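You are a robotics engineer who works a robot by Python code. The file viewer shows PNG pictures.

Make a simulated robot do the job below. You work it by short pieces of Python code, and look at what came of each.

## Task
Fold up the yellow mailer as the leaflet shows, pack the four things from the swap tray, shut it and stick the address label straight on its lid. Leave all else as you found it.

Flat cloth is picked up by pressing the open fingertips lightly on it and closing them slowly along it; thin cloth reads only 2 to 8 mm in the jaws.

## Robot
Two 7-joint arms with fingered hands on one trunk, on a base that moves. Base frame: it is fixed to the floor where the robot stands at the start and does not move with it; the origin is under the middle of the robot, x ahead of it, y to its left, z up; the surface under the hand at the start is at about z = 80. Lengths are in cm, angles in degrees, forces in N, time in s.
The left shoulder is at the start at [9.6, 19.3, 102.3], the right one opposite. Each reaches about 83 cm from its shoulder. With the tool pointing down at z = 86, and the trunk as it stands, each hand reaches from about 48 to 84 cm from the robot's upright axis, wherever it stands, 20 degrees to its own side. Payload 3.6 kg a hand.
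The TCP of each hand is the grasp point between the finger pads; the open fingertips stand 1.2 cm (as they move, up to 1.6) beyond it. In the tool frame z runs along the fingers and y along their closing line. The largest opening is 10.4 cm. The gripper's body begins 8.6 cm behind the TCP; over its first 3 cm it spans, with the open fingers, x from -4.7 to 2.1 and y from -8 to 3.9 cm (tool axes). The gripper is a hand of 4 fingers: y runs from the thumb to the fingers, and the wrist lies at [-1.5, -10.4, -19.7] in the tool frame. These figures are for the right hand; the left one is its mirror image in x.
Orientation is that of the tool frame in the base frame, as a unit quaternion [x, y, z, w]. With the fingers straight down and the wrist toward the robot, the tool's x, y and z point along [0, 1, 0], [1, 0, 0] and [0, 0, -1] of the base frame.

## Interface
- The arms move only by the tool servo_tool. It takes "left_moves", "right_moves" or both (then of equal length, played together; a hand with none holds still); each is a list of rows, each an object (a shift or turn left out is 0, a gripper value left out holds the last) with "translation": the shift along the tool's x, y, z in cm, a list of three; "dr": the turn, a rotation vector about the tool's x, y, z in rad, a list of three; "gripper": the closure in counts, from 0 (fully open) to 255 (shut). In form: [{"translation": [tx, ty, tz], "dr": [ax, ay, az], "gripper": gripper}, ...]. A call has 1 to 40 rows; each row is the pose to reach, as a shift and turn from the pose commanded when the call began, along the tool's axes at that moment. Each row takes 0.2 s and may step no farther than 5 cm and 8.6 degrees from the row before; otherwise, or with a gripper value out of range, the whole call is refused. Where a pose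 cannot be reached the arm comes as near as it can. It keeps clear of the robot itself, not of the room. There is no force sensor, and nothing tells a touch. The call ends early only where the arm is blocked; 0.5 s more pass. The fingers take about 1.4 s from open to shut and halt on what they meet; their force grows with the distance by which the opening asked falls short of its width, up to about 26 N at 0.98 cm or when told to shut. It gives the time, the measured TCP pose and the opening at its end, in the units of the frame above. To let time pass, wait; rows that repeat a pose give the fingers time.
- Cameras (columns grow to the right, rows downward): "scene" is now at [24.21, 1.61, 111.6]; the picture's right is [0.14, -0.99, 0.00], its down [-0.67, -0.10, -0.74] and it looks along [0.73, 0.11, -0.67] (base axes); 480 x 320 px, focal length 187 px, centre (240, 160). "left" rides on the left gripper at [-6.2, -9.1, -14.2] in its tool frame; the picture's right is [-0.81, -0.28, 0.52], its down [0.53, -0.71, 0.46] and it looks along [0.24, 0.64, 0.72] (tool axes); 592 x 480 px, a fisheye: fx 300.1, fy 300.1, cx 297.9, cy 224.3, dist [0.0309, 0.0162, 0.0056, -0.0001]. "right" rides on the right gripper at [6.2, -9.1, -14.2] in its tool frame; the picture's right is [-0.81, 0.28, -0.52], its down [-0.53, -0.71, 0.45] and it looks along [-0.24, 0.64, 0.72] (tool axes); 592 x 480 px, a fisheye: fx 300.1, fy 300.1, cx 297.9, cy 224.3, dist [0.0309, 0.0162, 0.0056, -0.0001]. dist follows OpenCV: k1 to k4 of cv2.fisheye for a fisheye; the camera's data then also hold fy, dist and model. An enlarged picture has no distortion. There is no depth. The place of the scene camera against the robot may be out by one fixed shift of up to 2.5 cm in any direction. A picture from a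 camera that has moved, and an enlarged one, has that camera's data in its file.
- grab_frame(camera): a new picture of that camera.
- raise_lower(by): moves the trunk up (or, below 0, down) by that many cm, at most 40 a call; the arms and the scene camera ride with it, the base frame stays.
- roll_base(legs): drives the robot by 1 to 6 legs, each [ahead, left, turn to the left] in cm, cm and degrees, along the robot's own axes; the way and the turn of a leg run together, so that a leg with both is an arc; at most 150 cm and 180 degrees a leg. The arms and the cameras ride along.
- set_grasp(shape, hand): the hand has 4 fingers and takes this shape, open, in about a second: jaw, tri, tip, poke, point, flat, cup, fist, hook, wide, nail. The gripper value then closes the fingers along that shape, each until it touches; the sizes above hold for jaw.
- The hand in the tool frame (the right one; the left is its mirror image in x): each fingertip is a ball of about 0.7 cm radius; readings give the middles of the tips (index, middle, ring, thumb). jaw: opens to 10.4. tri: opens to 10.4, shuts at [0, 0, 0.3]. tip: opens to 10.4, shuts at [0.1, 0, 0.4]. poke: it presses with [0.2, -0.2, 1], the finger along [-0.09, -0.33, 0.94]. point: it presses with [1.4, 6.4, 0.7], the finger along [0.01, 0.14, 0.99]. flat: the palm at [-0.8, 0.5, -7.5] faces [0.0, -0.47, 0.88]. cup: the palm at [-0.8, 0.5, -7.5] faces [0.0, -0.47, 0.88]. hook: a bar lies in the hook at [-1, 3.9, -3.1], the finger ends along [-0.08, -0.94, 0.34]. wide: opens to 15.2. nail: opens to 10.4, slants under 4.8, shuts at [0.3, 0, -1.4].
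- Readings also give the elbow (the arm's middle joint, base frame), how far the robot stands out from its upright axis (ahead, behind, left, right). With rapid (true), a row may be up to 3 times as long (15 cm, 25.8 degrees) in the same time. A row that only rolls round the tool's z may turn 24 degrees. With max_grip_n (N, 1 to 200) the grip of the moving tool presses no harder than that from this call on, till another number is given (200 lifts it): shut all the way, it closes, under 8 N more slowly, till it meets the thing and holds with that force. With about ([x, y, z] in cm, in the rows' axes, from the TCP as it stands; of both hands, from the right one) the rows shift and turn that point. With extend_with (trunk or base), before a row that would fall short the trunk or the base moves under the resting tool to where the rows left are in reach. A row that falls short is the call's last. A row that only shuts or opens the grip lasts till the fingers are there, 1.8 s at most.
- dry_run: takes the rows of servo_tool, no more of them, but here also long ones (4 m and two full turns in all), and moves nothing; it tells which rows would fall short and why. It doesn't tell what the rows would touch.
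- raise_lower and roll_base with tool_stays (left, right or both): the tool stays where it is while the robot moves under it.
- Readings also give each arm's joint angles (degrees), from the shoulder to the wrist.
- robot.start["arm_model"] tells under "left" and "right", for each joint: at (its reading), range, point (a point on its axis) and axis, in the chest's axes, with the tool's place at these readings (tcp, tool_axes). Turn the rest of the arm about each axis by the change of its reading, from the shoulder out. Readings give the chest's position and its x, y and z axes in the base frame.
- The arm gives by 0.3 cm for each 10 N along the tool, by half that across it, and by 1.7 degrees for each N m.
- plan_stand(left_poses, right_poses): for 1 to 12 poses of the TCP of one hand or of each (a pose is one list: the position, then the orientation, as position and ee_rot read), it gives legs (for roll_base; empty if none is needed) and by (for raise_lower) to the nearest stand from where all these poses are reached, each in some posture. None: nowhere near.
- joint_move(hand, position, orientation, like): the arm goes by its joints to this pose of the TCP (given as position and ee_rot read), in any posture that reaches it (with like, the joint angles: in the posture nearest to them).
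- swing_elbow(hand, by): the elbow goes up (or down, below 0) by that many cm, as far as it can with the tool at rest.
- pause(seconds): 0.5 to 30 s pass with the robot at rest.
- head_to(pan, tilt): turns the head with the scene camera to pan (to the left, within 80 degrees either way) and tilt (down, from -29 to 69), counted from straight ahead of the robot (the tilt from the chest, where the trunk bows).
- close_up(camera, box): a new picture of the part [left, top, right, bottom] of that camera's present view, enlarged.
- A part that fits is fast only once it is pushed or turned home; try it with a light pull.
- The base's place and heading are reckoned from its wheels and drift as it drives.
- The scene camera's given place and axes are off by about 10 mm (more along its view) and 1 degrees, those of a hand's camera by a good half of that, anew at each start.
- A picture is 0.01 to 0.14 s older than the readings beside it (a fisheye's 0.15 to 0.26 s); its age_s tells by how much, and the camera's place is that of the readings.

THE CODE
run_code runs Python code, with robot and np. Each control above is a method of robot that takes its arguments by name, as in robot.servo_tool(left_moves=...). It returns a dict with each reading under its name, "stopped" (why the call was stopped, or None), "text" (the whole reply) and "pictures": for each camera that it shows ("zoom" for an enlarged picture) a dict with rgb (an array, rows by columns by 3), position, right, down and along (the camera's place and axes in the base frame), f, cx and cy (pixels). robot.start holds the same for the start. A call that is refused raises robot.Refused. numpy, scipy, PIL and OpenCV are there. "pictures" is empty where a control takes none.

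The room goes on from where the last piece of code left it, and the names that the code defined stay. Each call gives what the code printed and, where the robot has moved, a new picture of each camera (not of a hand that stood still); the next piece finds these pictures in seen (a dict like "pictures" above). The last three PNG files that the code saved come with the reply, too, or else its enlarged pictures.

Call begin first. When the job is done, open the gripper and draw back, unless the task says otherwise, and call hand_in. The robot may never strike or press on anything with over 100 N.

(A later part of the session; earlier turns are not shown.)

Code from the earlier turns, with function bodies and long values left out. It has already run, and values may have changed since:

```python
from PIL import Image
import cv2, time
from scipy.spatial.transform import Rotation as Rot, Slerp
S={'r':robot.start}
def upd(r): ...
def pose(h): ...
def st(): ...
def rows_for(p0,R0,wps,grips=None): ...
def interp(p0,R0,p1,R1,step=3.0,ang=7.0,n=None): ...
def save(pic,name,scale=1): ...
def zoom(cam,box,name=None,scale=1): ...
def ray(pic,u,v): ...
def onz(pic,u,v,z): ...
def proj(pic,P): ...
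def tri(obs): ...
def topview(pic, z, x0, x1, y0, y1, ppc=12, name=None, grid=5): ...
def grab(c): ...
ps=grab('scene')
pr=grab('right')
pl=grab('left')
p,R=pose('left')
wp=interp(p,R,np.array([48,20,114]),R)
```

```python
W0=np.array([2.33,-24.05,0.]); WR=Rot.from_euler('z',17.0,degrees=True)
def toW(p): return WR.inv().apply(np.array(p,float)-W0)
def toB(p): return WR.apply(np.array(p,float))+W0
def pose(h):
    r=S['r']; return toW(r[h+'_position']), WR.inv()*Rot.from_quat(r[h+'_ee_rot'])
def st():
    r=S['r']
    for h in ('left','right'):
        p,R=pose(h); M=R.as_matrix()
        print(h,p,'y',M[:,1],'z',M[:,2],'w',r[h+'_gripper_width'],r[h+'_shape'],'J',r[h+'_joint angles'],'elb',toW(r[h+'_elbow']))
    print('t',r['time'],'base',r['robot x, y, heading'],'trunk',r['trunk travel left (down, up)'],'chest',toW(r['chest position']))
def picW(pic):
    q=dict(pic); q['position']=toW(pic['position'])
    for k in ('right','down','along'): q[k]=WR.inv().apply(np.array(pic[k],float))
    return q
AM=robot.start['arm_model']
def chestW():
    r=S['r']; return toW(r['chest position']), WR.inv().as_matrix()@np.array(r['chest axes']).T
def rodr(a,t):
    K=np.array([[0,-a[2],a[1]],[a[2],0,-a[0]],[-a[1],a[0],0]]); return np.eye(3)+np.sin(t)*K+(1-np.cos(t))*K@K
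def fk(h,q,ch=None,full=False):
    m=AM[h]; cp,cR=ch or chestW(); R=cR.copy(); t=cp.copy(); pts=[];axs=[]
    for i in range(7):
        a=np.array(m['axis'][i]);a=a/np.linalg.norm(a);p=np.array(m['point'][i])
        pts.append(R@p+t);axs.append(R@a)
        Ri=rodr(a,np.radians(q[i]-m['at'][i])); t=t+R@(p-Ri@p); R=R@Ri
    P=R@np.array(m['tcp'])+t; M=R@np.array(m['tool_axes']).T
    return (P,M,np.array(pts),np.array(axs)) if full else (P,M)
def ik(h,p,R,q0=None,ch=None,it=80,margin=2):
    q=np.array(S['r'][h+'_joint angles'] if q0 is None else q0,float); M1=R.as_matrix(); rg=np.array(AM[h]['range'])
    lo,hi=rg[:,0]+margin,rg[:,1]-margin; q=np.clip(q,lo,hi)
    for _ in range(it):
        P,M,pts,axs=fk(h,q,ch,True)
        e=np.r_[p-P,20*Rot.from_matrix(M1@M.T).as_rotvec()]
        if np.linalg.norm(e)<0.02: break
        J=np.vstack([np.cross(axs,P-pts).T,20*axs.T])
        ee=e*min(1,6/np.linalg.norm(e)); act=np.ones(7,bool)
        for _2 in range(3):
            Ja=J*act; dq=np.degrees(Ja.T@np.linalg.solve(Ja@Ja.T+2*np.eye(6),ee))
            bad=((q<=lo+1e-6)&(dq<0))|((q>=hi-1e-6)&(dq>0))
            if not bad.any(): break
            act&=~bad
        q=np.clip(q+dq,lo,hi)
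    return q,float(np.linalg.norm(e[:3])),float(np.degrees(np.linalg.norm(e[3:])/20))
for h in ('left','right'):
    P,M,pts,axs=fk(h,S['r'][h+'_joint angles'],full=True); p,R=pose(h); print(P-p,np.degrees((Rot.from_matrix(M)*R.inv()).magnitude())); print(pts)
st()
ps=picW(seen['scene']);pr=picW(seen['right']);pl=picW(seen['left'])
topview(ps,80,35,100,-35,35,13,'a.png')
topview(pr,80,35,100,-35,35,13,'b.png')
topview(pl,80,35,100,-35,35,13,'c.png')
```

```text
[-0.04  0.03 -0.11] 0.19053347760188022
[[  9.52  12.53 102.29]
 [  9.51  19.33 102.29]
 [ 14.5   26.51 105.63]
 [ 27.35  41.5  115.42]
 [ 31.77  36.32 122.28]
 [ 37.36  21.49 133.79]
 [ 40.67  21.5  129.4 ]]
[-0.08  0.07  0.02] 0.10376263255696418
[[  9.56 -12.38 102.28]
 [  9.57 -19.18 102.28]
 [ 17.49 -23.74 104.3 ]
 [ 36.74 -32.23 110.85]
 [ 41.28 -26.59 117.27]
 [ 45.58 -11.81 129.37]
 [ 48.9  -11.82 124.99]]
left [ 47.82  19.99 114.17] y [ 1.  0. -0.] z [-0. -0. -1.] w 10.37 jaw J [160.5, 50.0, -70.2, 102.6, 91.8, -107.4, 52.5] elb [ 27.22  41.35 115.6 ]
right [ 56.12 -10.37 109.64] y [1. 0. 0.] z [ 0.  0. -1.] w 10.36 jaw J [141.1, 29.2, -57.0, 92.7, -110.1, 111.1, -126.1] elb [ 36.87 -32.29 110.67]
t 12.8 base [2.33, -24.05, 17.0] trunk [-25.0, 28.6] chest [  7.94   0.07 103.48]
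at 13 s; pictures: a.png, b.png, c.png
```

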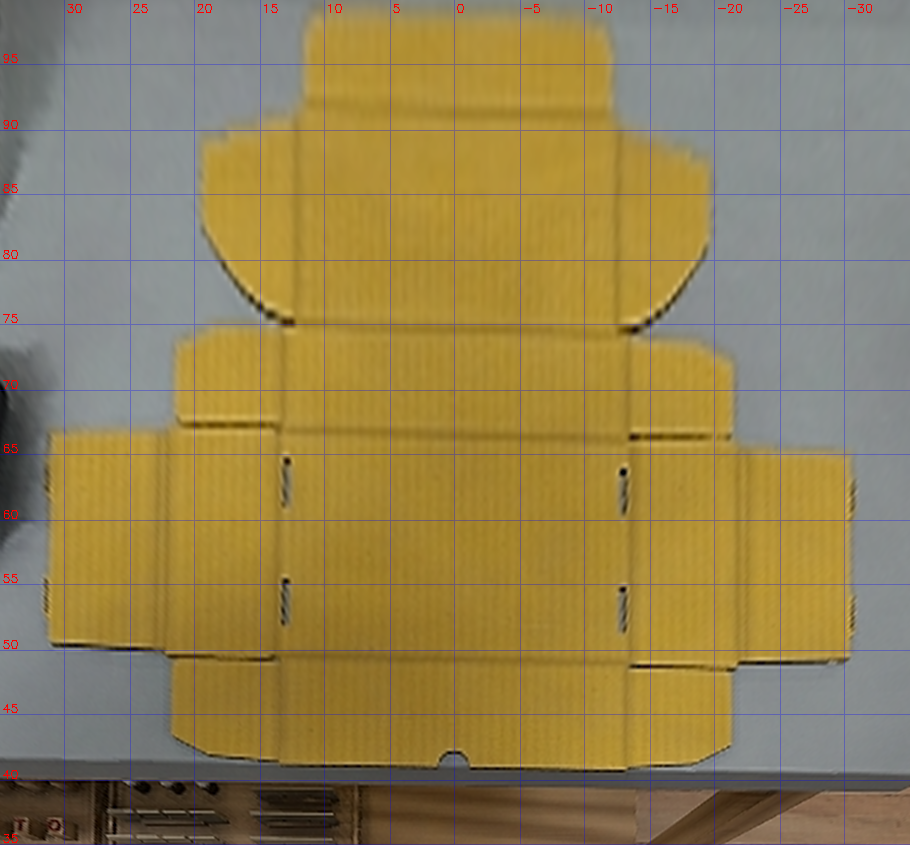

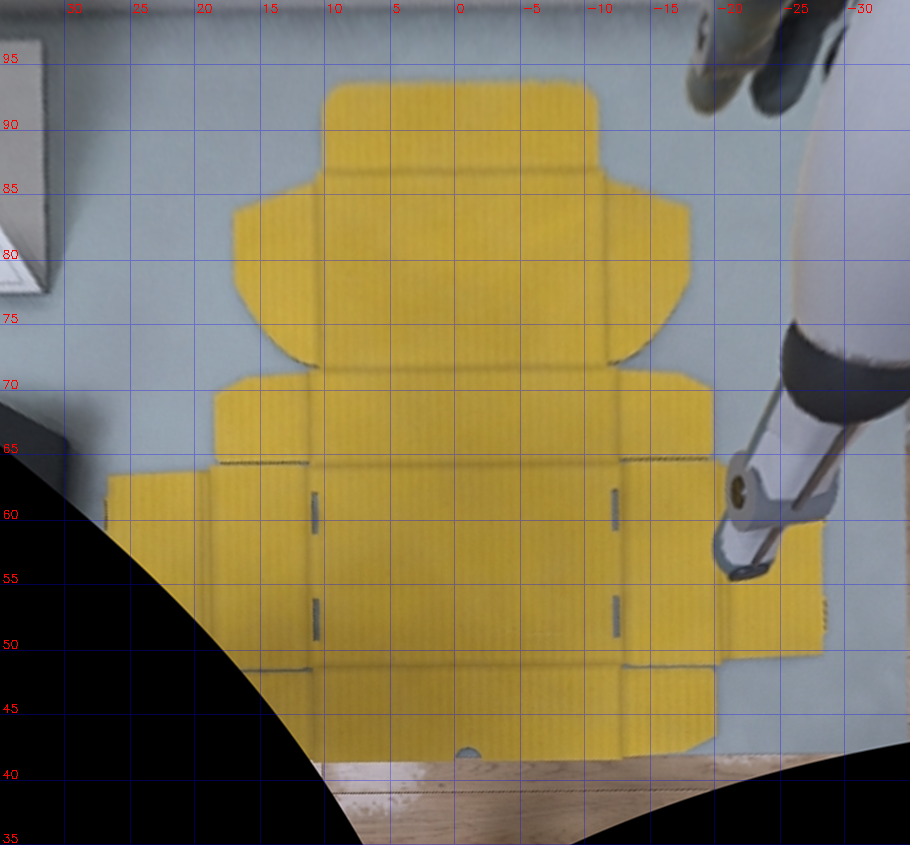

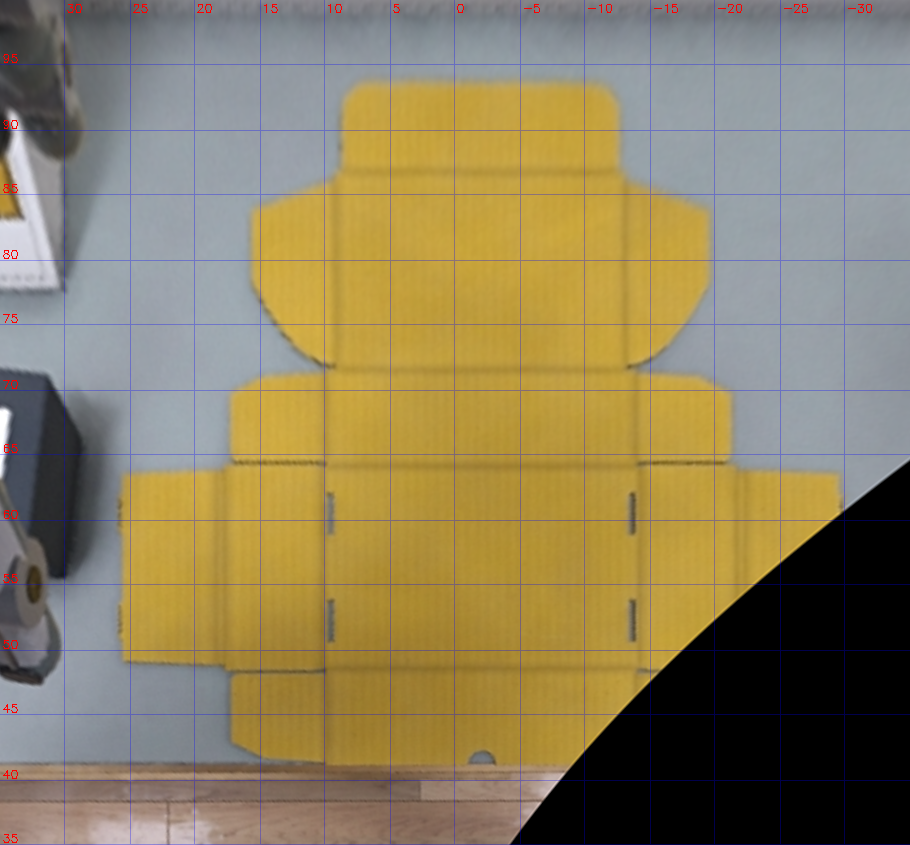

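```python
CMD={h:pose(h) for h in ('left','right')}
def sync(h=None):
    for k in ([h] if h else ('left','right')): CMD[k]=pose(k)
RD=Rot.from_matrix(np.array([[0,1,0],[1,0,0],[0,0,-1.]]).T)
def ori(yaw=0,pitch=0,roll=0):
    # from fingers-down: roll about W x, then pitch (fingers swing forward, +) , then yaw about W z
    return Rot.from_euler('z',yaw,degrees=True)*Rot.from_euler('y',-pitch,degrees=True)*Rot.from_euler('x',roll,degrees=True)*RD
def play(L=None,Rr=None,gl=None,gr=None,quiet=False,**kw):
    # L,Rr lists of (p,R) waypoints in W; gl,gr: gripper value or list
    n=max(len(L or []),len(Rr or []))
    W={}
    for h,w,g in (('left',L,gl),('right',Rr,gr)):
        if not w and g is None: continue
        w=list(w or [CMD[h]]); n=max(n,1); w=w+[w[-1]]*(n-len(w))
        if g is not None and np.isscalar(g): g=[g]*n
        if g is not None: g=list(g)+[g[-1]]*(n-len(g))
        W[h]=(w,g)
    for i in range(0,n,40):
        a={}
        for h,(w,g) in W.items(): a[h+'_moves']=rows_for(*CMD[h],w[i:i+40],None if g is None else g[i:i+40])
        r=upd(robot.servo_tool(**a,**kw))
        for h,(w,g) in W.items(): CMD[h]=(np.array(w[i:i+40][-1][0],float),w[i:i+40][-1][1])
        bad=False
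        for h in W:
            p,R=pose(h); e=p-CMD[h][0]; ea=np.degrees((R*CMD[h][1].inv()).magnitude())
            if not quiet or np.linalg.norm(e)>0.4 or ea>2: print(h,'at',p,'err',e,'%.1f deg'%ea,'w',r[h+'_gripper_width'])
        extra=[l for l in r['text'].split('\n') if l.split(':')[0] not in robot.start]
        if extra: print('TEXT:',extra)
        if r.get('stopped'):
            for h in W: sync(h)
            return False
    return True
def path(h,*pts,step=3.0,ang=7.0,start=None):
    p0,R0=start or CMD[h]; out=[]
    for q in pts:
        if isinstance(q,tuple) and len(q)==2: p1,R1=q
        else: p1,R1=q,R0
        p1=p0 if p1 is None else np.array(p1,float)
        out+=interp(p0,R0,p1,R1,step,ang); p0,R0=p1,R1
    return out
def go(h,*pts,step=3.0,ang=7.0,g=None,**kw):
    w=path(h,*pts,step=step,ang=ang)
    return play(L=w,gl=g,**kw) if h=='left' else play(Rr=w,gr=g,**kw)
def chk(h,w,q0=None,ch=None,verbose=True):
    q=q0; worst=(0,0)
    for i,(p,R) in enumerate(w):
        q,e,a=ik(h,np.array(p,float),R,q,ch)
        if e>worst[0]+1e-3 or a>worst[1]+1e-3: worst=(max(e,worst[0]),max(a,worst[1]))
    if verbose: print(h,'worst %.2f cm %.1f deg'%worst,'q',q.round(0))
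    return worst,q
VIEWS=[]
def snap(c):
    pic=picW(grab(c)); pic['cam']=c
    if c!='scene': pic['hand']=pose(c)
    return pic
for h,s in (('right',-1),('left',1)):
    for p,R in [([52,6*s,102],ori(0,0)),([55,14*s,100],ori(-30*s,0)),([55,8*s,104],ori(25*s,10)),([58,10*s,105],ori(0,-25)),([45,10*s,95],ori(0,30)),([50,14*s,95],ori(-45*s,30))]:
        chk(h,path(h,(p,R)))
```

```text
right worst 0.00 cm 0.0 deg q [ 133.   29.  -59.  110. -112.  111. -110.]
right worst 0.00 cm 0.0 deg q [ 123.   45.  -51.  105. -101.   93. -154.]
right worst 0.00 cm 0.0 deg q [ 149.   27.  -79.  106. -114.  113.  -87.]
right worst 0.01 cm 0.0 deg q [ 144.   20.  -68.   64.  -96.  113. -137.]
right worst 3.25 cm 9.4 deg q [ 130.   38.  -72.  142. -133.  113.  -91.]
right worst 0.00 cm 0.0 deg q [  91.   75.  -40.  132.  -99.   41. -168.]
left worst 0.00 cm 0.0 deg q [149.  34. -79. 110.  79. -96.  74.]
left worst 0.00 cm 0.0 deg q [139.  50. -73. 105.  88. -80.  27.]
left worst 0.00 cm 0.0 deg q [ 154.   27.  -85.  106.   70. -108.   95.]
left worst 0.01 cm 0.0 deg q [ 150.   22.  -80.   63.   93. -107.   43.]
left worst 3.19 cm 9.3 deg q [ 148.   40.  -90.  142.   54. -102.   99.]
left worst 0.00 cm 0.0 deg q [121.  79. -74. 132.  82. -33.  15.]
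at 13 s; pictures: none, as the robot has not moved
```

```python
VIEWS=[snap('left'),snap('right')]
go('left',[48,26,112],quiet=True)
for p,R in [([52,-6,102],ori(0,0)),([55,-8,104],ori(-25,10)),([58,-10,105],ori(0,-25)),([55,-14,100],ori(30,0)),([50,-17,97],ori(45,25)),([50,-17,100],ori(20,-10,-20))]:
    if not go('right',(p,R),quiet=True): break
    robot.pause(seconds=0.5); upd(robot.pause(seconds=0.5)); VIEWS.append(snap('right'))
go('right',([50,-28,108],ori(10,0)),quiet=True)
for p,R in [([52,6,104],ori(0,0)),([55,8,104],ori(25,10)),([58,10,105],ori(0,-25)),([55,12,102],ori(-30,0)),([50,15,100],ori(-45,25)),([50,15,102],ori(-20,-10,20))]:
    if not go('left',(p,R),quiet=True): break
    upd(robot.pause(seconds=0.5)); VIEWS.append(snap('left'))
go('left',([50,26,110],ori(-10,0)),quiet=True)
ims=[cv2.resize(np.asarray(v['rgb']),(296,240)) for v in VIEWS]
while len(ims)%4: ims.append(ims[0]*0)
Image.fromarray(np.vstack([np.hstack(ims[i:i+4]) for i in range(0,len(ims),4)])).save('a.png')
st()
```

```text
TEXT: ["left joints allow a turn about the tool's z of: [100.0, -30.0]"]
TEXT: ["right joints allow a turn about the tool's z of: [90.0, -50.0]"]
TEXT: ["right joints allow a turn about the tool's z of: [60.0, -70.0]"]
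TEXT: ["right joints allow a turn about the tool's z of: [60.0, -30.0]"]
TEXT: ["right joints allow a turn about the tool's z of: [160.0, -10.0]"]
TEXT: ["right joints allow a turn about the tool's z of: [350.0, 0.0]"]
TEXT: ["right joints allow a turn about the tool's z of: [70.0, -20.0]"]
TEXT: ["right joints allow a turn about the tool's z of: [50.0, -20.0]"]
TEXT: ["left joints allow a turn about the tool's z of: [140.0, -70.0]"]
TEXT: ["left joints allow a turn about the tool's z of: [170.0, -60.0]"]
TEXT: ["left joints allow a turn about the tool's z of: [80.0, -60.0]"]
TEXT: ["left joints allow a turn about the tool's z of: [100.0, -130.0]"]
TEXT: ["left joints allow a turn about the tool's z of: [190.0, -150.0]"]
TEXT: ["left joints allow a turn about the tool's z of: [120.0, -60.0]"]
TEXT: ["left joints allow a turn about the tool's z of: [90.0, -50.0]"]
left [ 50.14  26.01 109.84] y [ 0.98 -0.18  0.  ] z [ 0.  0. -1.] w 10.37 jaw J [149.3, 60.2, -64.1, 102.0, 90.9, -100.6, 32.2] elb [ 25.54  44.92 109.99]
right [ 49.94 -27.95 107.92] y [0.98 0.17 0.  ] z [ 0. -0. -1.] w 10.37 jaw J [145.5, 64.5, -62.6, 104.7, -89.9, 98.8, -149.3] elb [ 24.1  -46.14 108.33]
t 45.1 base [2.34, -24.07, 17.0] trunk [-25.0, 28.6] chest [  8.08  -0.01 103.14]
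at 45 s; pictures: scene, right, left, a.png
```

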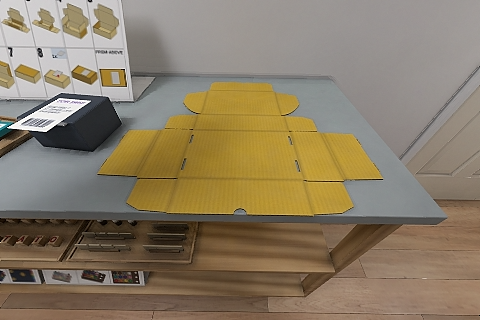

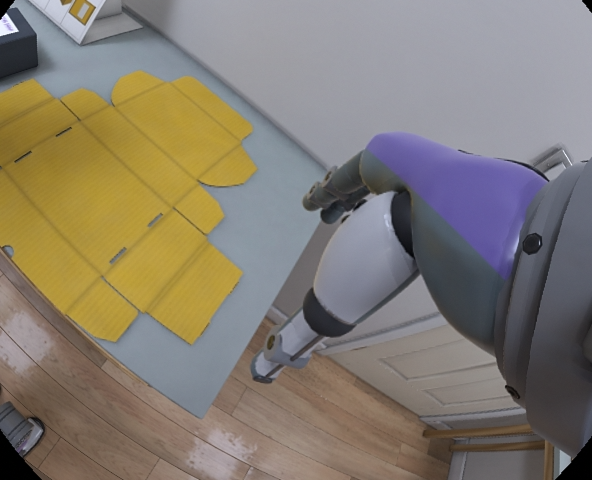

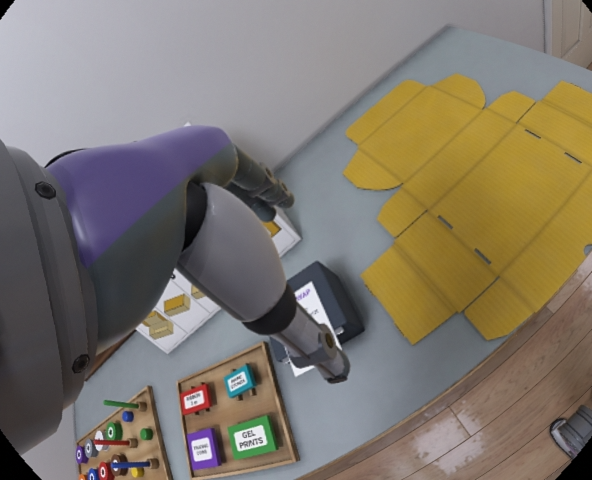

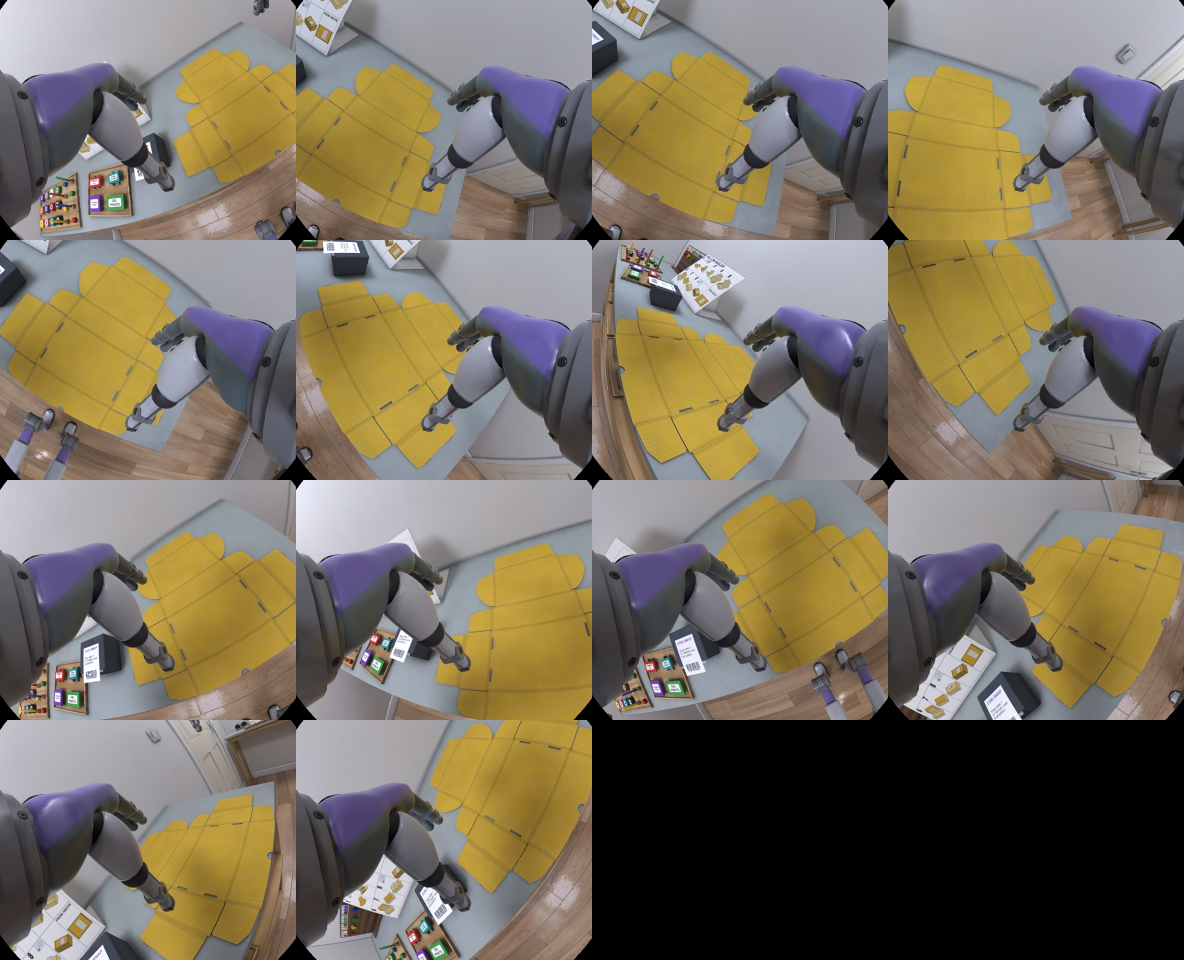

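```python
for pan,tilt in [(25,45),(-25,45),(0,60),(0,30),(0,45)]:
    upd(robot.head_to(pan=pan,tilt=tilt)); upd(robot.pause(seconds=0.5)); VIEWS.append(snap('scene'))
CAL={'left':np.zeros(9),'right':np.zeros(9),'scene':np.zeros(9)}
CAL['scene'][6:9]=[0,-1,-3]
def corr(pic,c=None):
    c=CAL[pic['cam']] if c is None else c
    M=np.stack([pic['right'],pic['down'],pic['along']],1)
    U,_,Vt=np.linalg.svd(M); M=U@Vt
    q=dict(pic); q['position']=pic['position']+M@c[:3]+c[6:9]
    M2=M@Rot.from_rotvec(np.radians(c[3:6])).as_matrix()
    q['right'],q['down'],q['along']=M2.T
    return q
print(VIEWS[0]['right'],VIEWS[0]['dist'].tolist())
F0=np.array([(60.5,10.7),(52.3,10.7),(60.8,-12.4),(52.5,-12.5),(63.3,26.6),(49,26.7),(49.6,-28.3),(63.5,-28.3),(83.8,17.0),(84.2,-18.1),(69.8,18.2),(70,-19.6),(43,18.2),(43.3,-20),(42.3,-1),(93,9.5),(93,-10.5),(71.9,12),(72,-13),(86,10.6),(86,-11.5),(64.3,18.5),(64.6,-19.8),(48.4,18.4),(48.7,-20.2)])
PT=np.c_[F0,np.full(len(F0),80.2)]
def yel(rgb):
    f=np.asarray(rgb).astype(np.float32); return np.clip(((f[...,0]+f[...,1])/2-f[...,2])/(f.sum(-1)/3+10),0,0.9)
def patch(pic,Y,P,half,ppc=10):
    n=int(half*ppc); a=np.arange(-n,n+1)/ppc
    X,Yy=np.meshgrid(P[0]-a,P[1]-a,indexing='ij')
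    uv=proj(pic,np.stack([X.ravel(),Yy.ravel(),np.full(X.size,P[2])],-1)).reshape(2*n+1,2*n+1,2).astype(np.float32)
    H,W_=Y.shape
    ok=uv[...,0].min()>0 and uv[...,1].min()>0 and uv[...,0].max()<W_ and uv[...,1].max()<H
    return cv2.remap(Y,uv[...,0],uv[...,1],cv2.INTER_CUBIC),ok
YS=[yel(v['rgb']) for v in VIEWS]
REF=[4,1,3,0]
def match(srch):
    obs=[]
    for j,P in enumerate(PT):
        T=None
        for ri in ([4,1,10] if P[1]<20 else [4,10,0]):
            t,ok=patch(corr(VIEWS[ri]),YS[ri],P,2.2)
            if j in (7,) and ri in (4,1): ok=False
            if j in (6,22) and ri==4: ok=False
            if j==22 and ri==1: ok=False
            if ok: T=t;break
        if T is None: continue
        for i,v in enumerate(VIEWS):
            c=corr(v); I,ok=patch(c,YS[i],P,2.2+srch)
            if not ok: continue
            m=cv2.matchTemplate(I,T,cv2.TM_CCOEFF_NORMED); _,mx,_,(a,b)=cv2.minMaxLoc(m)
            if mx<(0.7 if j<4 else 0.9) or min(a,b)==0 or max(a,b)==m.shape[0]-1: continue
            da=0.5*(m[b,a-1]-m[b,a+1])/(m[b,a-1]-2*m[b,a]+m[b,a+1]); db=0.5*(m[b-1,a]-m[b+1,a])/(m[b-1,a]-2*m[b,a]+m[b+1,a])
            n=(m.shape[0]-1)/2
            Q=P+np.array([-(b+db-n)/10,-(a+da-n)/10,0])
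            obs.append((i,j,*proj(c,Q)[0]))
    return np.array(obs)
from scipy.optimize import least_squares
def unpack(x):
    return {'left':np.r_[x[:6],0,0,0],'right':np.r_[x[6:12],0,0,0],'scene':x[12:21]},x[21:].reshape(-1,3)
def BA(obs):
    def res(x):
        C,P=unpack(x); out=[]
        for i,v in enumerate(VIEWS):
            o=obs[obs[:,0]==i]
            if len(o): out.append((proj(corr(v,C[v['cam']]),P[o[:,1].astype(int)])-o[:,2:]).ravel())
        out+= [x[:12]/0.6,x[12:18]/1.0,x[18:21]/2,(P-PT).ravel()/5,(P[:4,2]-P[:4,2].mean())/0.02]
        return np.concatenate(out)
    x0=np.r_[CAL['left'][:6],CAL['right'][:6],CAL['scene'],PT.ravel()]
    s=least_squares(res,x0,loss='soft_l1',f_scale=1.0); r=res(s.x)[:2*len(obs)]
    print(len(obs),'median res',np.median(abs(r)),'90%',np.percentile(abs(r),90))
    return unpack(s.x)
for srch in (2.5,1.5,1.0):
    obs=match(srch); CAL,PT=BA(obs)
print(CAL); print(np.c_[PT,np.bincount(obs[:,1].astype(int),minlength=len(PT))])
```

```text
[-0.27 -0.81 -0.52] [0.0309, 0.0162, 0.0056, -0.0001]
287 median res 0.2435101755281508 90% 0.6698709372811046
330 median res 0.22930106263285666 90% 0.6467522917316814
317 median res 0.22681788057546726 90% 0.6066260209346329
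{'left': array([-0.23,  0.6 ,  0.39, -0.05,  0.07, -0.06,  0.  ,  0.  ,  0.  ]), 'right': array([ 0.18,  0.33, -0.11, -0.52,  0.12,  0.33,  0.  ,  0.  ,  0.  ]), 'scene': array([ 0.92, -0.15,  2.53,  0.27,  0.12, -0.97,  0.04, -0.28, -1.88])}
[[ 60.24  10.21  80.17  19.  ]
 [ 52.04  10.28  80.17  18.  ]
 [ 60.4  -13.02  80.17  18.  ]
 [ 51.99 -13.08  80.17  16.  ]
 [ 63.2   26.06  80.31  12.  ]
 [ 49.11  25.16  84.28   1.  ]
 [ 48.78 -28.56  80.12  10.  ]
 [ 63.51 -27.96  80.15  11.  ]
 [ 83.61  16.28  80.27  14.  ]
 [ 83.17 -19.93  80.31   1.  ]
 [ 69.68  17.7   80.27  15.  ]
 [ 69.47 -20.23  80.26  14.  ]
 [ 42.74  18.68  80.25   9.  ]
 [ 42.42 -20.64  80.16   8.  ]
 [ 41.81  -1.41  80.18  14.  ]
 [ 92.77   8.67  80.31  16.  ]
 [ 92.31 -11.33  80.38  16.  ]
 [ 71.78  11.67  80.18  18.  ]
 [ 71.56 -15.85  80.22  12.  ]
 [ 85.96   9.83  80.18  17.  ]
 [ 85.58 -12.34  80.22  16.  ]
 [ 64.19  18.04  80.22  14.  ]
 [ 64.36 -19.26  80.16  14.  ]
 [ 48.04  18.15  80.19  13.  ]
 [ 48.15 -20.59  80.45   1.  ]]
at 54 s; pictures: scene
```

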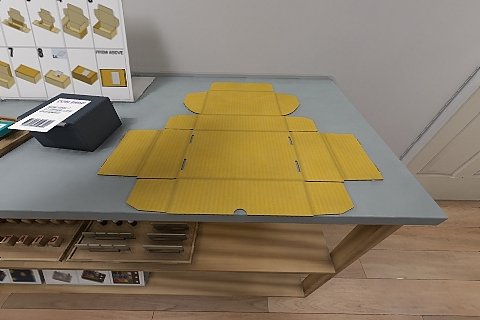

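```python
def cam(c): return corr(snap(c))
def zcam(c,box,name=None,scale=2):
    z=picW(zoom(c,box,name,scale)); 
    # apply the correction of the parent camera
    base=snap(c); cb=corr(base)
    M0=np.stack([base['right'],base['down'],base['along']],1); M1=np.stack([cb['right'],cb['down'],cb['along']],1)
    U,_,Vt=np.linalg.svd(M0); M0=U@Vt; D=M1@M0.T
    for k in ('right','down','along'): z[k]=D@z[k]
    z['position']=z['position']+cb['position']-base['position']
    return z
ims=[topview(corr(VIEWS[i]),80.2,39,96,-32,30,18,grid=0) for i in (1,2,3,4,5,6,8,9,10,11,12)]
A=np.stack(ims).astype(np.float32); A[A.sum(-1)<10]=np.nan
med=np.nan_to_num(np.nanmedian(A,0)).astype(np.uint8); Image.fromarray(med).save('a.png')
np.set_printoptions(precision=2,suppress=True,linewidth=150)
for sh in ('nail','tip','poke','point','flat','hook','tri','wide','jaw'):
    r=upd(robot.set_grasp(shape=sh,hand='right')); print(sh,r['right_fingertips'],r['right_gripper_width'],pose('right')[0])
```

```text
nail [[0.12, 5.8, 0.35], [-0.89, -0.28, -4.62], [-2.56, -0.73, -5.16], [0.05, -5.91, 0.19]] 10.31 [ 49.92 -27.95 107.93]
tip [[0.01, 5.81, 0.26], [-0.88, -0.33, -4.76], [-2.56, -0.65, -5.46], [0.0, -6.03, 0.21]] 10.39 [ 49.93 -27.95 107.93]
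poke [[0.18, 0.34, 0.44], [-0.88, -0.19, -4.27], [-2.48, -0.72, -4.94], [1.15, 0.06, -3.75]] 0.01 [ 49.92 -27.95 107.93]
point [[1.38, 5.9, 0.18], [-0.92, -0.68, -5.49], [-2.51, -1.04, -5.64], [1.94, 3.18, -2.68]] 0.01 [ 49.92 -27.95 107.93]
flat [[1.1, 9.38, -2.16], [-1.08, 9.87, -1.2], [-3.21, 9.07, -1.76], [4.22, 5.59, -4.76]] 0.01 [ 49.93 -27.95 107.92]
hook [[0.81, 3.43, -1.46], [-1.11, 4.11, -0.78], [-2.75, 3.33, -1.55], [5.02, 4.99, -4.26]] 4.03 [ 49.92 -27.95 107.93]
tri [[0.76, 5.29, 0.48], [-0.86, 5.72, 0.27], [-2.46, -0.7, -5.25], [0.4, -5.46, 0.33]] 9.54 [ 49.92 -27.95 107.92]
wide [[0.65, 8.23, -1.38], [-1.19, 8.1, -1.14], [-2.66, 7.86, -1.42], [-0.04, -8.33, -1.55]] 15.06 [ 49.93 -27.95 107.93]
jaw [[0.57, 5.9, 0.34], [-1.14, 6.06, 0.27], [-2.72, 6.49, -0.32], [0.17, -6.02, 0.04]] 10.21 [ 49.93 -27.95 107.92]
at 64 s; pictures: scene, a.png
```

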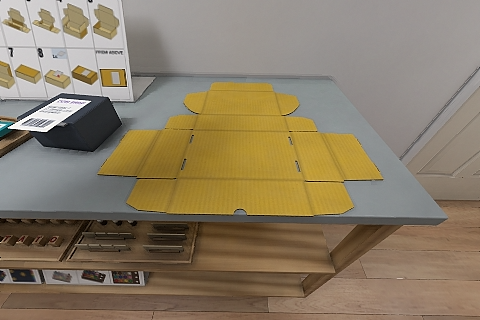

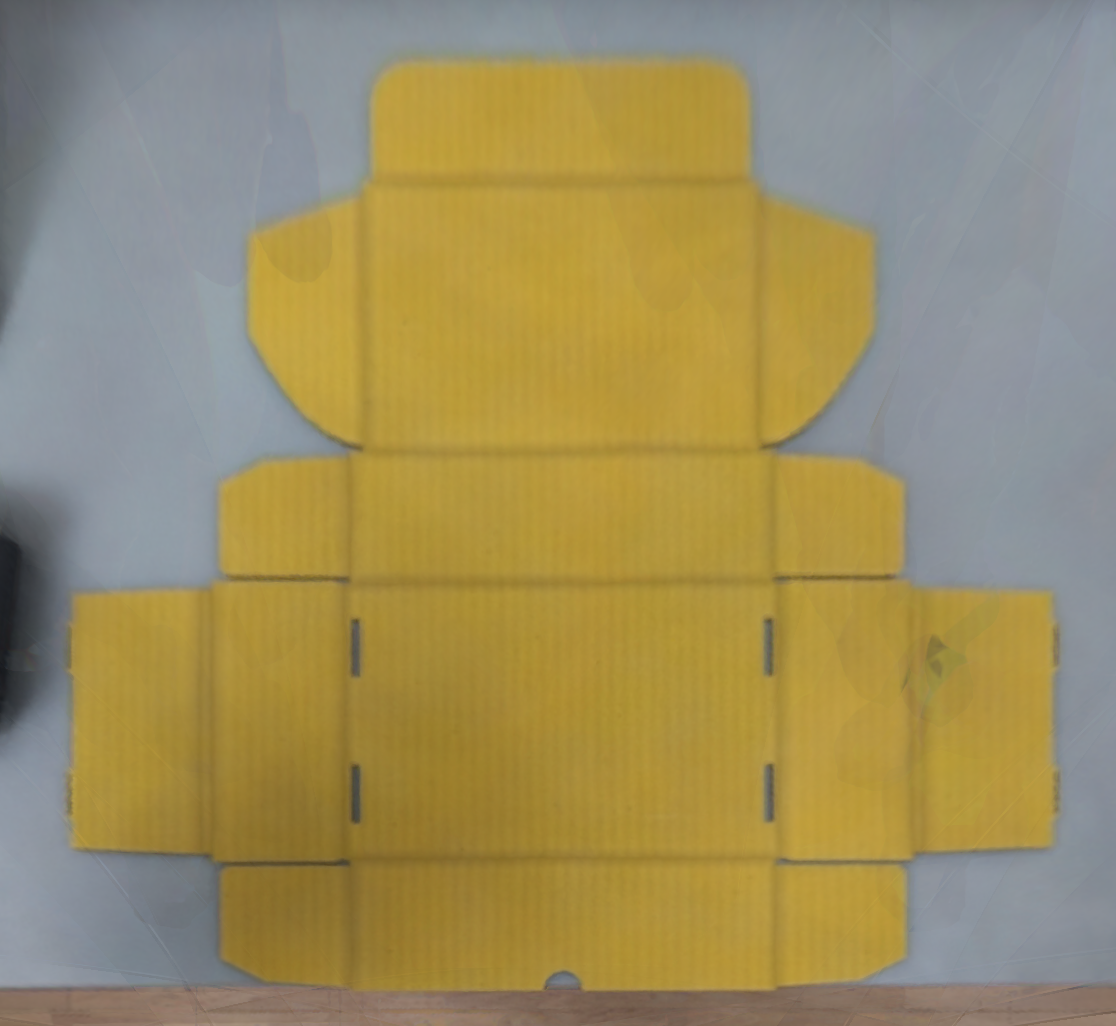

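```python
def play(L=None,Rr=None,gl=None,gr=None,quiet=False,**kw):
    n=max(len(L or []),len(Rr or []),1 if np.isscalar(gl) or gl is None else len(gl),1 if np.isscalar(gr) or gr is None else len(gr))
    W={}
    for h,w,g in (('left',L,gl),('right',Rr,gr)):
        if not w and g is None: continue
        w=list(w or [CMD[h]]); w=w+[w[-1]]*(n-len(w))
        if g is not None and np.isscalar(g): g=[g]*n
        if g is not None: g=list(g)+[g[-1]]*(n-len(g))
        W[h]=(w,g)
    for i in range(0,n,40):
        a={}
        for h,(w,g) in W.items(): a[h+'_moves']=rows_for(*CMD[h],w[i:i+40],None if g is None else g[i:i+40])
        r=upd(robot.servo_tool(**a,**kw))
        for h,(w,g) in W.items(): CMD[h]=(np.array(w[i:i+40][-1][0],float),w[i:i+40][-1][1])
        for h in W:
            p,R=pose(h); e=p-CMD[h][0]; ea=np.degrees((R*CMD[h][1].inv()).magnitude())
            if not quiet or np.linalg.norm(e)>0.4 or ea>2: print(h,'at',p,'err',e,'%.1f deg'%ea,'w',r[h+'_gripper_width'])
        extra=[l for l in r['text'].split('\n') if l.split(':')[0] not in robot.start and 'joints allow' not in l]
        if extra: print('TEXT:',extra)
        if r.get('stopped'):
            for h in W: sync(h)
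            return False
    return True
def grip(h,g,**kw):
    return play(gl=g,**kw) if h=='left' else play(gr=g,**kw)
def tips(h):
    p,R=pose(h); return p+R.apply(np.array(S['r'][h+'_fingertips']))
def shape(h,s): return upd(robot.set_grasp(shape=s,hand=h))
def zat(c,P,half,name=None,scale=2,asp=1.5):
    pic=cam(c); u,v=proj(pic,P)[0]; H,W_=np.asarray(pic['rgb']).shape[:2]
    hw=half*W_/H; hh=half
    u=np.clip(u,hw,W_-hw); v=np.clip(v,hh,H-hh)
    return zcam(c,[int(u-hw),int(v-hh),int(u+hw),int(v+hh)],name,scale)
shape('right','nail')
go('right',([52,-4,97],ori(70,0)))
upd(robot.head_to(pan=0,tilt=20))
ims=[]
for g in (0,150,200,255):
    grip('right',g,quiet=True); print(g,S['r']['right_fingertips'],S['r']['right_gripper_width'])
    ims.append(np.asarray(zat('scene',[52,-4,102],55)['rgb']))
Image.fromarray(np.vstack([np.hstack(ims[:2]),np.hstack(ims[2:])])).save('a.png')
zat('scene',tips('right')[0],22,'b.png')
```

```text
right at [ 51.45 -10.15  99.62] err [-0.55 -6.15  2.62] 14.9 deg w 9.2
TEXT: ['right hand out of reach, approached as far as the arm can: row 7 (row 7: joint 7 at its end (1 is at the shoulder); short by 0.7 cm and 2.0 degrees)']
right at [ 51.41 -10.14  99.65] err [-0.59 -6.14  2.65] 14.9 deg w 9.2
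0 [[0.05, 5.77, 0.19], [-0.88, -0.35, -4.76], [-2.55, -0.75, -5.51], [-0.02, -5.96, 0.04]] 9.2
right at [ 51.41 -10.14  99.65] err [-0.59 -6.14  2.65] 14.9 deg w 4.28
150 [[0.21, 2.88, -1.46], [-0.88, -0.35, -4.76], [-2.52, -0.68, -5.49], [0.22, -2.87, -1.55]] 4.28
right at [ 51.41 -10.14  99.65] err [-0.59 -6.14  2.65] 14.9 deg w 2.18
200 [[0.25, 1.67, -1.39], [-0.99, -0.45, -4.83], [-2.49, -0.74, -5.59], [0.17, -1.89, -1.59]] 2.18
right at [ 51.41 -10.14  99.65] err [-0.59 -6.14  2.65] 14.9 deg w 0.02
255 [[0.47, 0.42, -1.24], [-0.89, -0.4, -4.75], [-2.49, -0.74, -5.59], [0.32, -0.73, -1.58]] 0.02
at 73 s; pictures: scene, right, a.png, b.png
```

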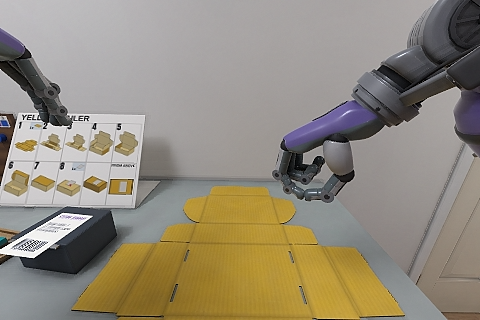

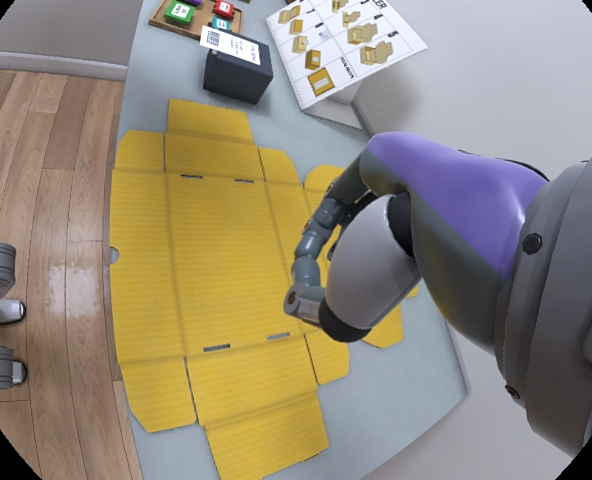

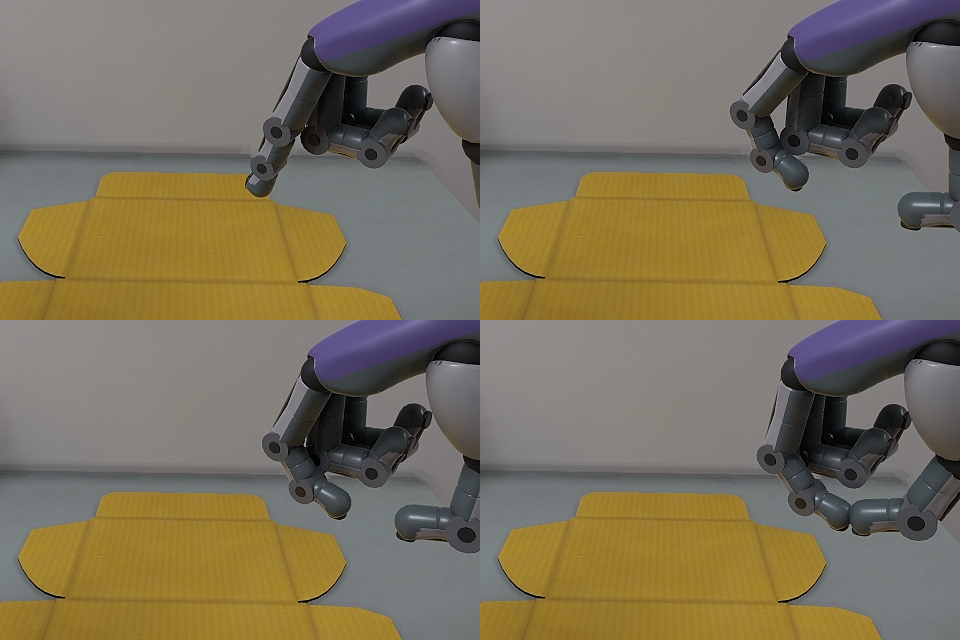

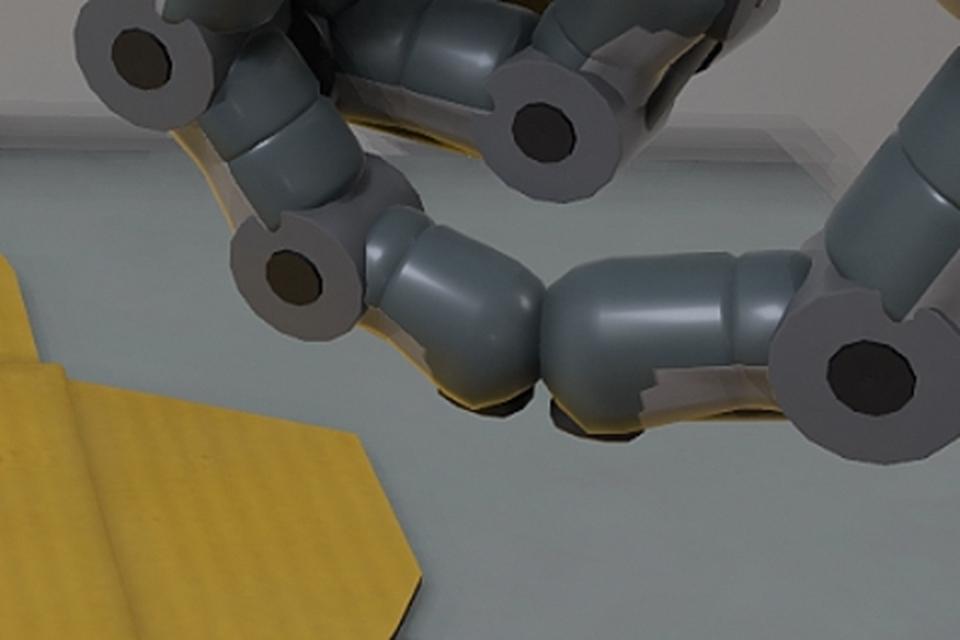

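```python
_play=play
def play(*a,**k):
    ok=_play(*a,**k)
    t=S['r']['text']
    if 'out of reach' in t or 'short by' in t:
        for h in ('left','right'):
            if h+' hand out of reach' in t: sync(h)
        return False
    return ok
sync()
go('right',([50,-20,104],ori(15,0)),quiet=True)
CH={0:chestW()}
for k in (7,14,21):
    upd(robot.raise_lower(by=7,tool_stays='both')); CH[k]=chestW(); print(k,CH[k][0],CH[k][1][:,0],S['r']['stands out'])
st(); sync()
upd(robot.head_to(pan=0,tilt=50))
```

```text
7 [  6.71  -0.05 109.96] [ 0.84  0.   -0.55] [57.9, 28.1, 53.8, 52.3]
14 [  5.57   0.02 116.85] [ 0.88  0.   -0.48] [57.9, 26.0, 54.5, 53.0]
21 [  3.66  -0.04 123.71] [ 0.93  0.   -0.38] [58.0, 26.0, 54.5, 52.9]
left [ 50.22  26.1  109.75] y [ 0.98 -0.17 -0.  ] z [-0.  0. -1.] w 10.37 jaw J [116.4, 70.6, -82.7, 116.2, 74.1, -69.8, 38.3] elb [ 18.29  47.6  124.59]
right [ 49.99 -19.88 103.99] y [ 0.97  0.25 -0.  ] z [-0.  0. -1.] w 0.02 nail J [93.5, 62.4, -66.1, 119.5, -117.7, 72.2, -138.2] elb [ 21.56 -45.96 118.93]
t 80.6 base [2.34, -24.07, 17.0] trunk [-46.0, 7.6] chest [  3.66  -0.04 123.71]
at 82 s; pictures: scene, right
```

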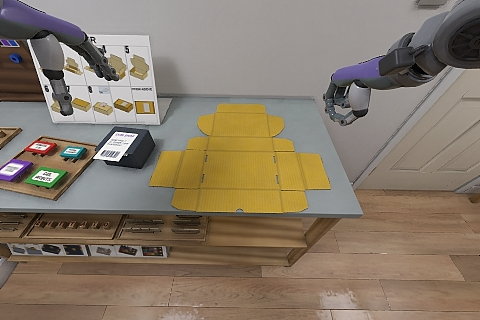

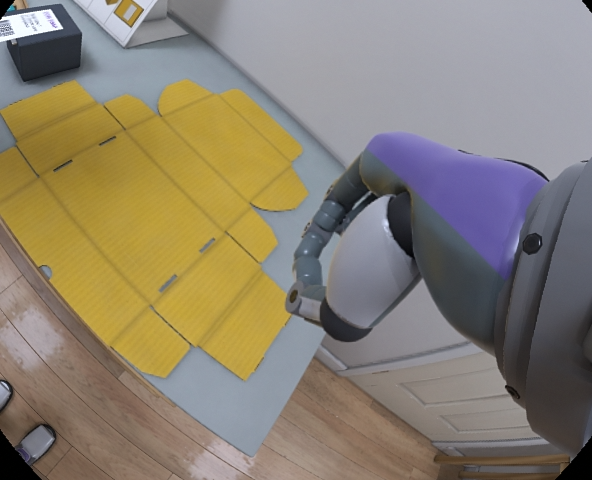

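```python
rng=np.random.default_rng(0)
def ikm(h,p,R,ch=None,n=6,margin=4):
    seeds=[[110,50,-60,100,80,-70,50],[70,40,-30,80,60,-40,40],[90,80,-80,90,120,-60,-30],[100,30,-60,90,30,-70,120],[100,50,-60,90,-100,60,-130],[100,50,-60,90,-100,60,120]]
    best=None
    for s in seeds[:n]:
        q,e,a=ik(h,np.array(p,float),R,s,ch,it=50,margin=margin)
        if best is None or e+a/3<best[1]+best[2]/3: best=(q,e,a)
        if e<0.1 and a<0.5: break
    return best
t0=time.time()
for k in (7,14,21):
  print('trunk',k)
  for P in ([38,3,81],[55,3,82],[55,14,82],[68,14,82],[78,14,82]):
    s=''
    for pitch in (-20,0,30,60,90):
        s+=' p%d:'%pitch
        for yaw in (60,30,0,-30,-60,-90,-120,-150):
            q,e,a=ikm('left',P,ori(yaw,pitch),CH[k],n=4); s+='#' if e<0.2 and a<1 else '.'
    print(P,s)
print(time.time()-t0)
```

```text
trunk 7
[38, 3, 81]  p-20:######## p0:.#..#### p30:.#..#### p60:#######. p90:#######.
[55, 3, 82]  p-20:######## p0:######## p30:#######. p60:######.. p90:.####...
[55, 14, 82]  p-20:######## p0:######## p30:#######. p60:######.. p90:#####...
[68, 14, 82]  p-20:#####... p0:#####... p30:#####... p60:#####... p90:.###....
[78, 14, 82]  p-20:........ p0:..#..... p30:.###.... p60:.###.... p90:........
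trunk 14
[38, 3, 81]  p-20:######## p0:######## p30:######## p60:#######. p90:.#####..
[55, 3, 82]  p-20:######## p0:######## p30:######.. p60:.#####.. p90:.####...
[55, 14, 82]  p-20:######## p0:######## p30:######.. p60:#####... p90:.####...
[68, 14, 82]  p-20:####.... p0:#####... p30:#####... p60:.###.... p90:..#.....
[78, 14, 82]  p-20:........ p0:........ p30:.###.... p60:..#..... p90:........
trunk 21
[38, 3, 81]  p-20:######## p0:######## p30:######## p60:.#####.. p90:.####...
[55, 3, 82]  p-20:######## p0:#######. p30:######.. p60:.####... p90:........
[55, 14, 82]  p-20:######## p0:#######. p30:######.. p60:#####... p90:..#.....
[68, 14, 82]  p-20:........ p0:.###.... p30:.###.... p60:.###.... p90:........
[78, 14, 82]  p-20:........ p0:........ p30:........ p60:........ p90:........
62.59957766532898
at 82 s; pictures: none, as the robot has not moved
```

```python
upd(robot.raise_lower(by=-9,tool_stays='both')); sync(); CH[12]=chestW()
shape('left','tip'); shape('right','point')
go('right',([42,-24,100],ori(10,20)),quiet=True)
Rl=ori(-70,0)
w=path('left',([57,8,100],ori(-60,0)),([58.5,3,84],Rl)); chk('left',w)
play(L=w)
print(tips('left'))
for z in (82,81.5,81.3,81.1,80.9,80.7):
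    go('left',[58.5,3,z],quiet=True); p,_=pose('left'); print(z,p,tips('left')[[0,3],2],S['r']['left_fingertips'][0],S['r']['left_fingertips'][3])
st()
```

```text
right at [ 44.54 -22.99 101.08] err [2.54 1.01 1.08] 6.5 deg w 0.0
TEXT: ['right hand out of reach, approached as far as the arm can: row 3 (row 3: joint 4 at its end (1 is at the shoulder); short by 0.5 cm and 1.0 degrees)']
left worst 0.00 cm 0.0 deg q [104.  31. -82.  79.  92. -54. -28.]
left at [58.5   3.   83.97] err [ 0.   -0.   -0.03] 0.2 deg w 10.38
[[60.44 -2.46 83.71]
 [59.21  3.7  88.68]
 [60.57  4.51 89.4 ]
 [56.53  8.6  83.82]]
82 [58.47  3.09 81.77] [81.51 81.62] [-0.03, 5.79, 0.27] [0.05, -5.94, 0.14]
81.5 [58.37  3.03 81.54] [81.29 81.38] [-0.03, 5.79, 0.27] [0.05, -5.94, 0.14]
81.3 [58.55  2.98 81.27] [81.03 81.1 ] [-0.03, 5.79, 0.27] [0.05, -5.94, 0.14]
81.1 [58.36  3.04 81.18] [80.94 81.01] [-0.03, 5.79, 0.27] [0.05, -5.94, 0.14]
80.9 [58.58  2.95 81.06] [80.81 80.93] [-0.03, 5.79, 0.27] [0.0, -6.0, 0.11]
80.7 [58.6   2.91 81.02] [80.78 80.92] [-0.03, 5.79, 0.27] [-0.03, -6.1, 0.07]
left [58.6   2.91 81.02] y [ 0.34 -0.94  0.01] z [ 0. -0. -1.] w 9.9 tip J [100.0, 29.3, -80.5, 76.5, 90.9, -51.7, -30.8] elb [ 34.41  31.64 104.11]
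right [ 44.44 -22.9  101.09] y [0.95 0.2  0.24] z [ 0.23  0.04 -0.97] w 0.0 point J [97.6, 85.0, -55.4, 143.7, -120.5, 65.0, -126.8] elb [ 12.99 -50.15 113.14]
t 96.5 base [2.34, -24.07, 17.0] trunk [-37.0, 16.6] chest [  5.8   -0.03 114.59]
at 96 s; pictures: scene, right, left
```

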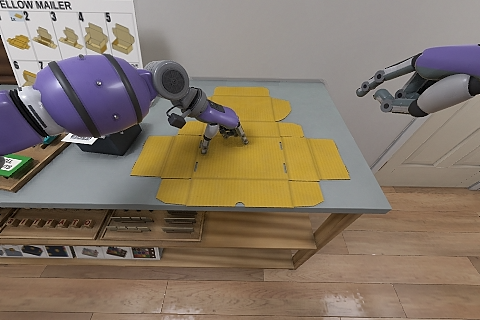

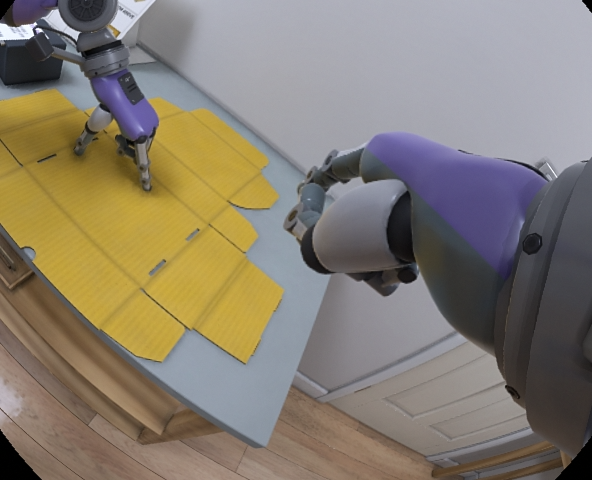

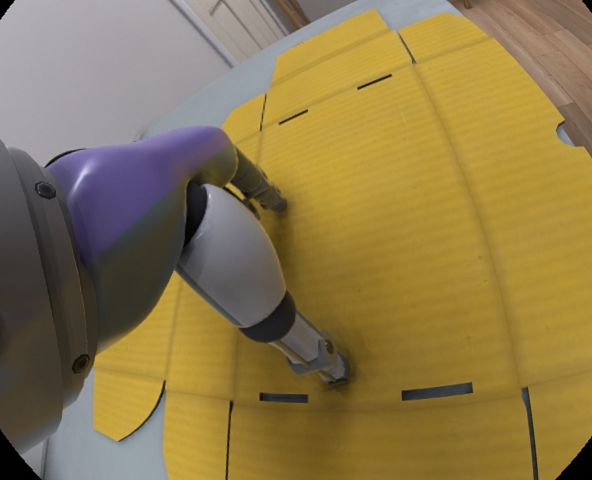

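```python
def jmove(h,p,R,like=None):
    kw={} if like is None else {'like':[float(v) for v in like]}
    r=upd(robot.joint_move(hand=h,position=[float(v) for v in toB(p)],orientation=[float(v) for v in (WR*R).as_quat()],**kw))
    sync(h); print(h,pose(h)[0],r[h+'_joint angles'])
    extra=[l for l in r['text'].split('\n') if l.split(':')[0] not in robot.start and 'joints allow' not in l]
    if extra: print(extra)
q,e,a=ik('right',np.array([50,-30,104.]),ori(10,10),[100,60,-60,110,70,-60,50]); print(q,e,a)
jmove('right',[50,-30,104],ori(10,10),q)
go('left',[58.5,3,80.85],quiet=True)
go('left',[56.7,3,80.85],step=0.45)
ps=cam('scene'); topview(ps,80.2,35,95,-32,30,14,'a.png')
st()
```

```text
[104.43  82.81 -56.43 123.49  73.52 -65.43  33.4 ] 0.0017001430081589513 0.015743049549679835
right [ 49.94 -30.17 104.13] [99.9, 82.7, -51.8, 123.6, 73.3, -65.7, 33.0]
left at [58.56  2.96 81.28] err [ 0.06 -0.04  0.43] 0.7 deg w 8.68
left at [56.95  2.97 81.2 ] err [ 0.25 -0.03  0.35] 0.8 deg w 8.62
left [56.95  2.97 81.2 ] y [ 0.34 -0.94  0.01] z [ 0.01 -0.01 -1.  ] w 8.62 tip J [99.3, 32.0, -80.9, 82.3, 88.3, -50.5, -26.8] elb [ 34.04  33.41 104.06]
right [ 49.99 -30.17 104.12] y [0.97 0.17 0.18] z [ 0.17  0.03 -0.98] w 0.0 point J [99.8, 82.7, -51.8, 123.6, 73.3, -65.7, 33.0] elb [ 13.96 -50.07 113.19]
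t 103.1 base [2.34, -24.07, 17.0] trunk [-37.0, 16.6] chest [  5.77   0.05 114.77]
at 103 s; pictures: scene, right, left, a.png
```

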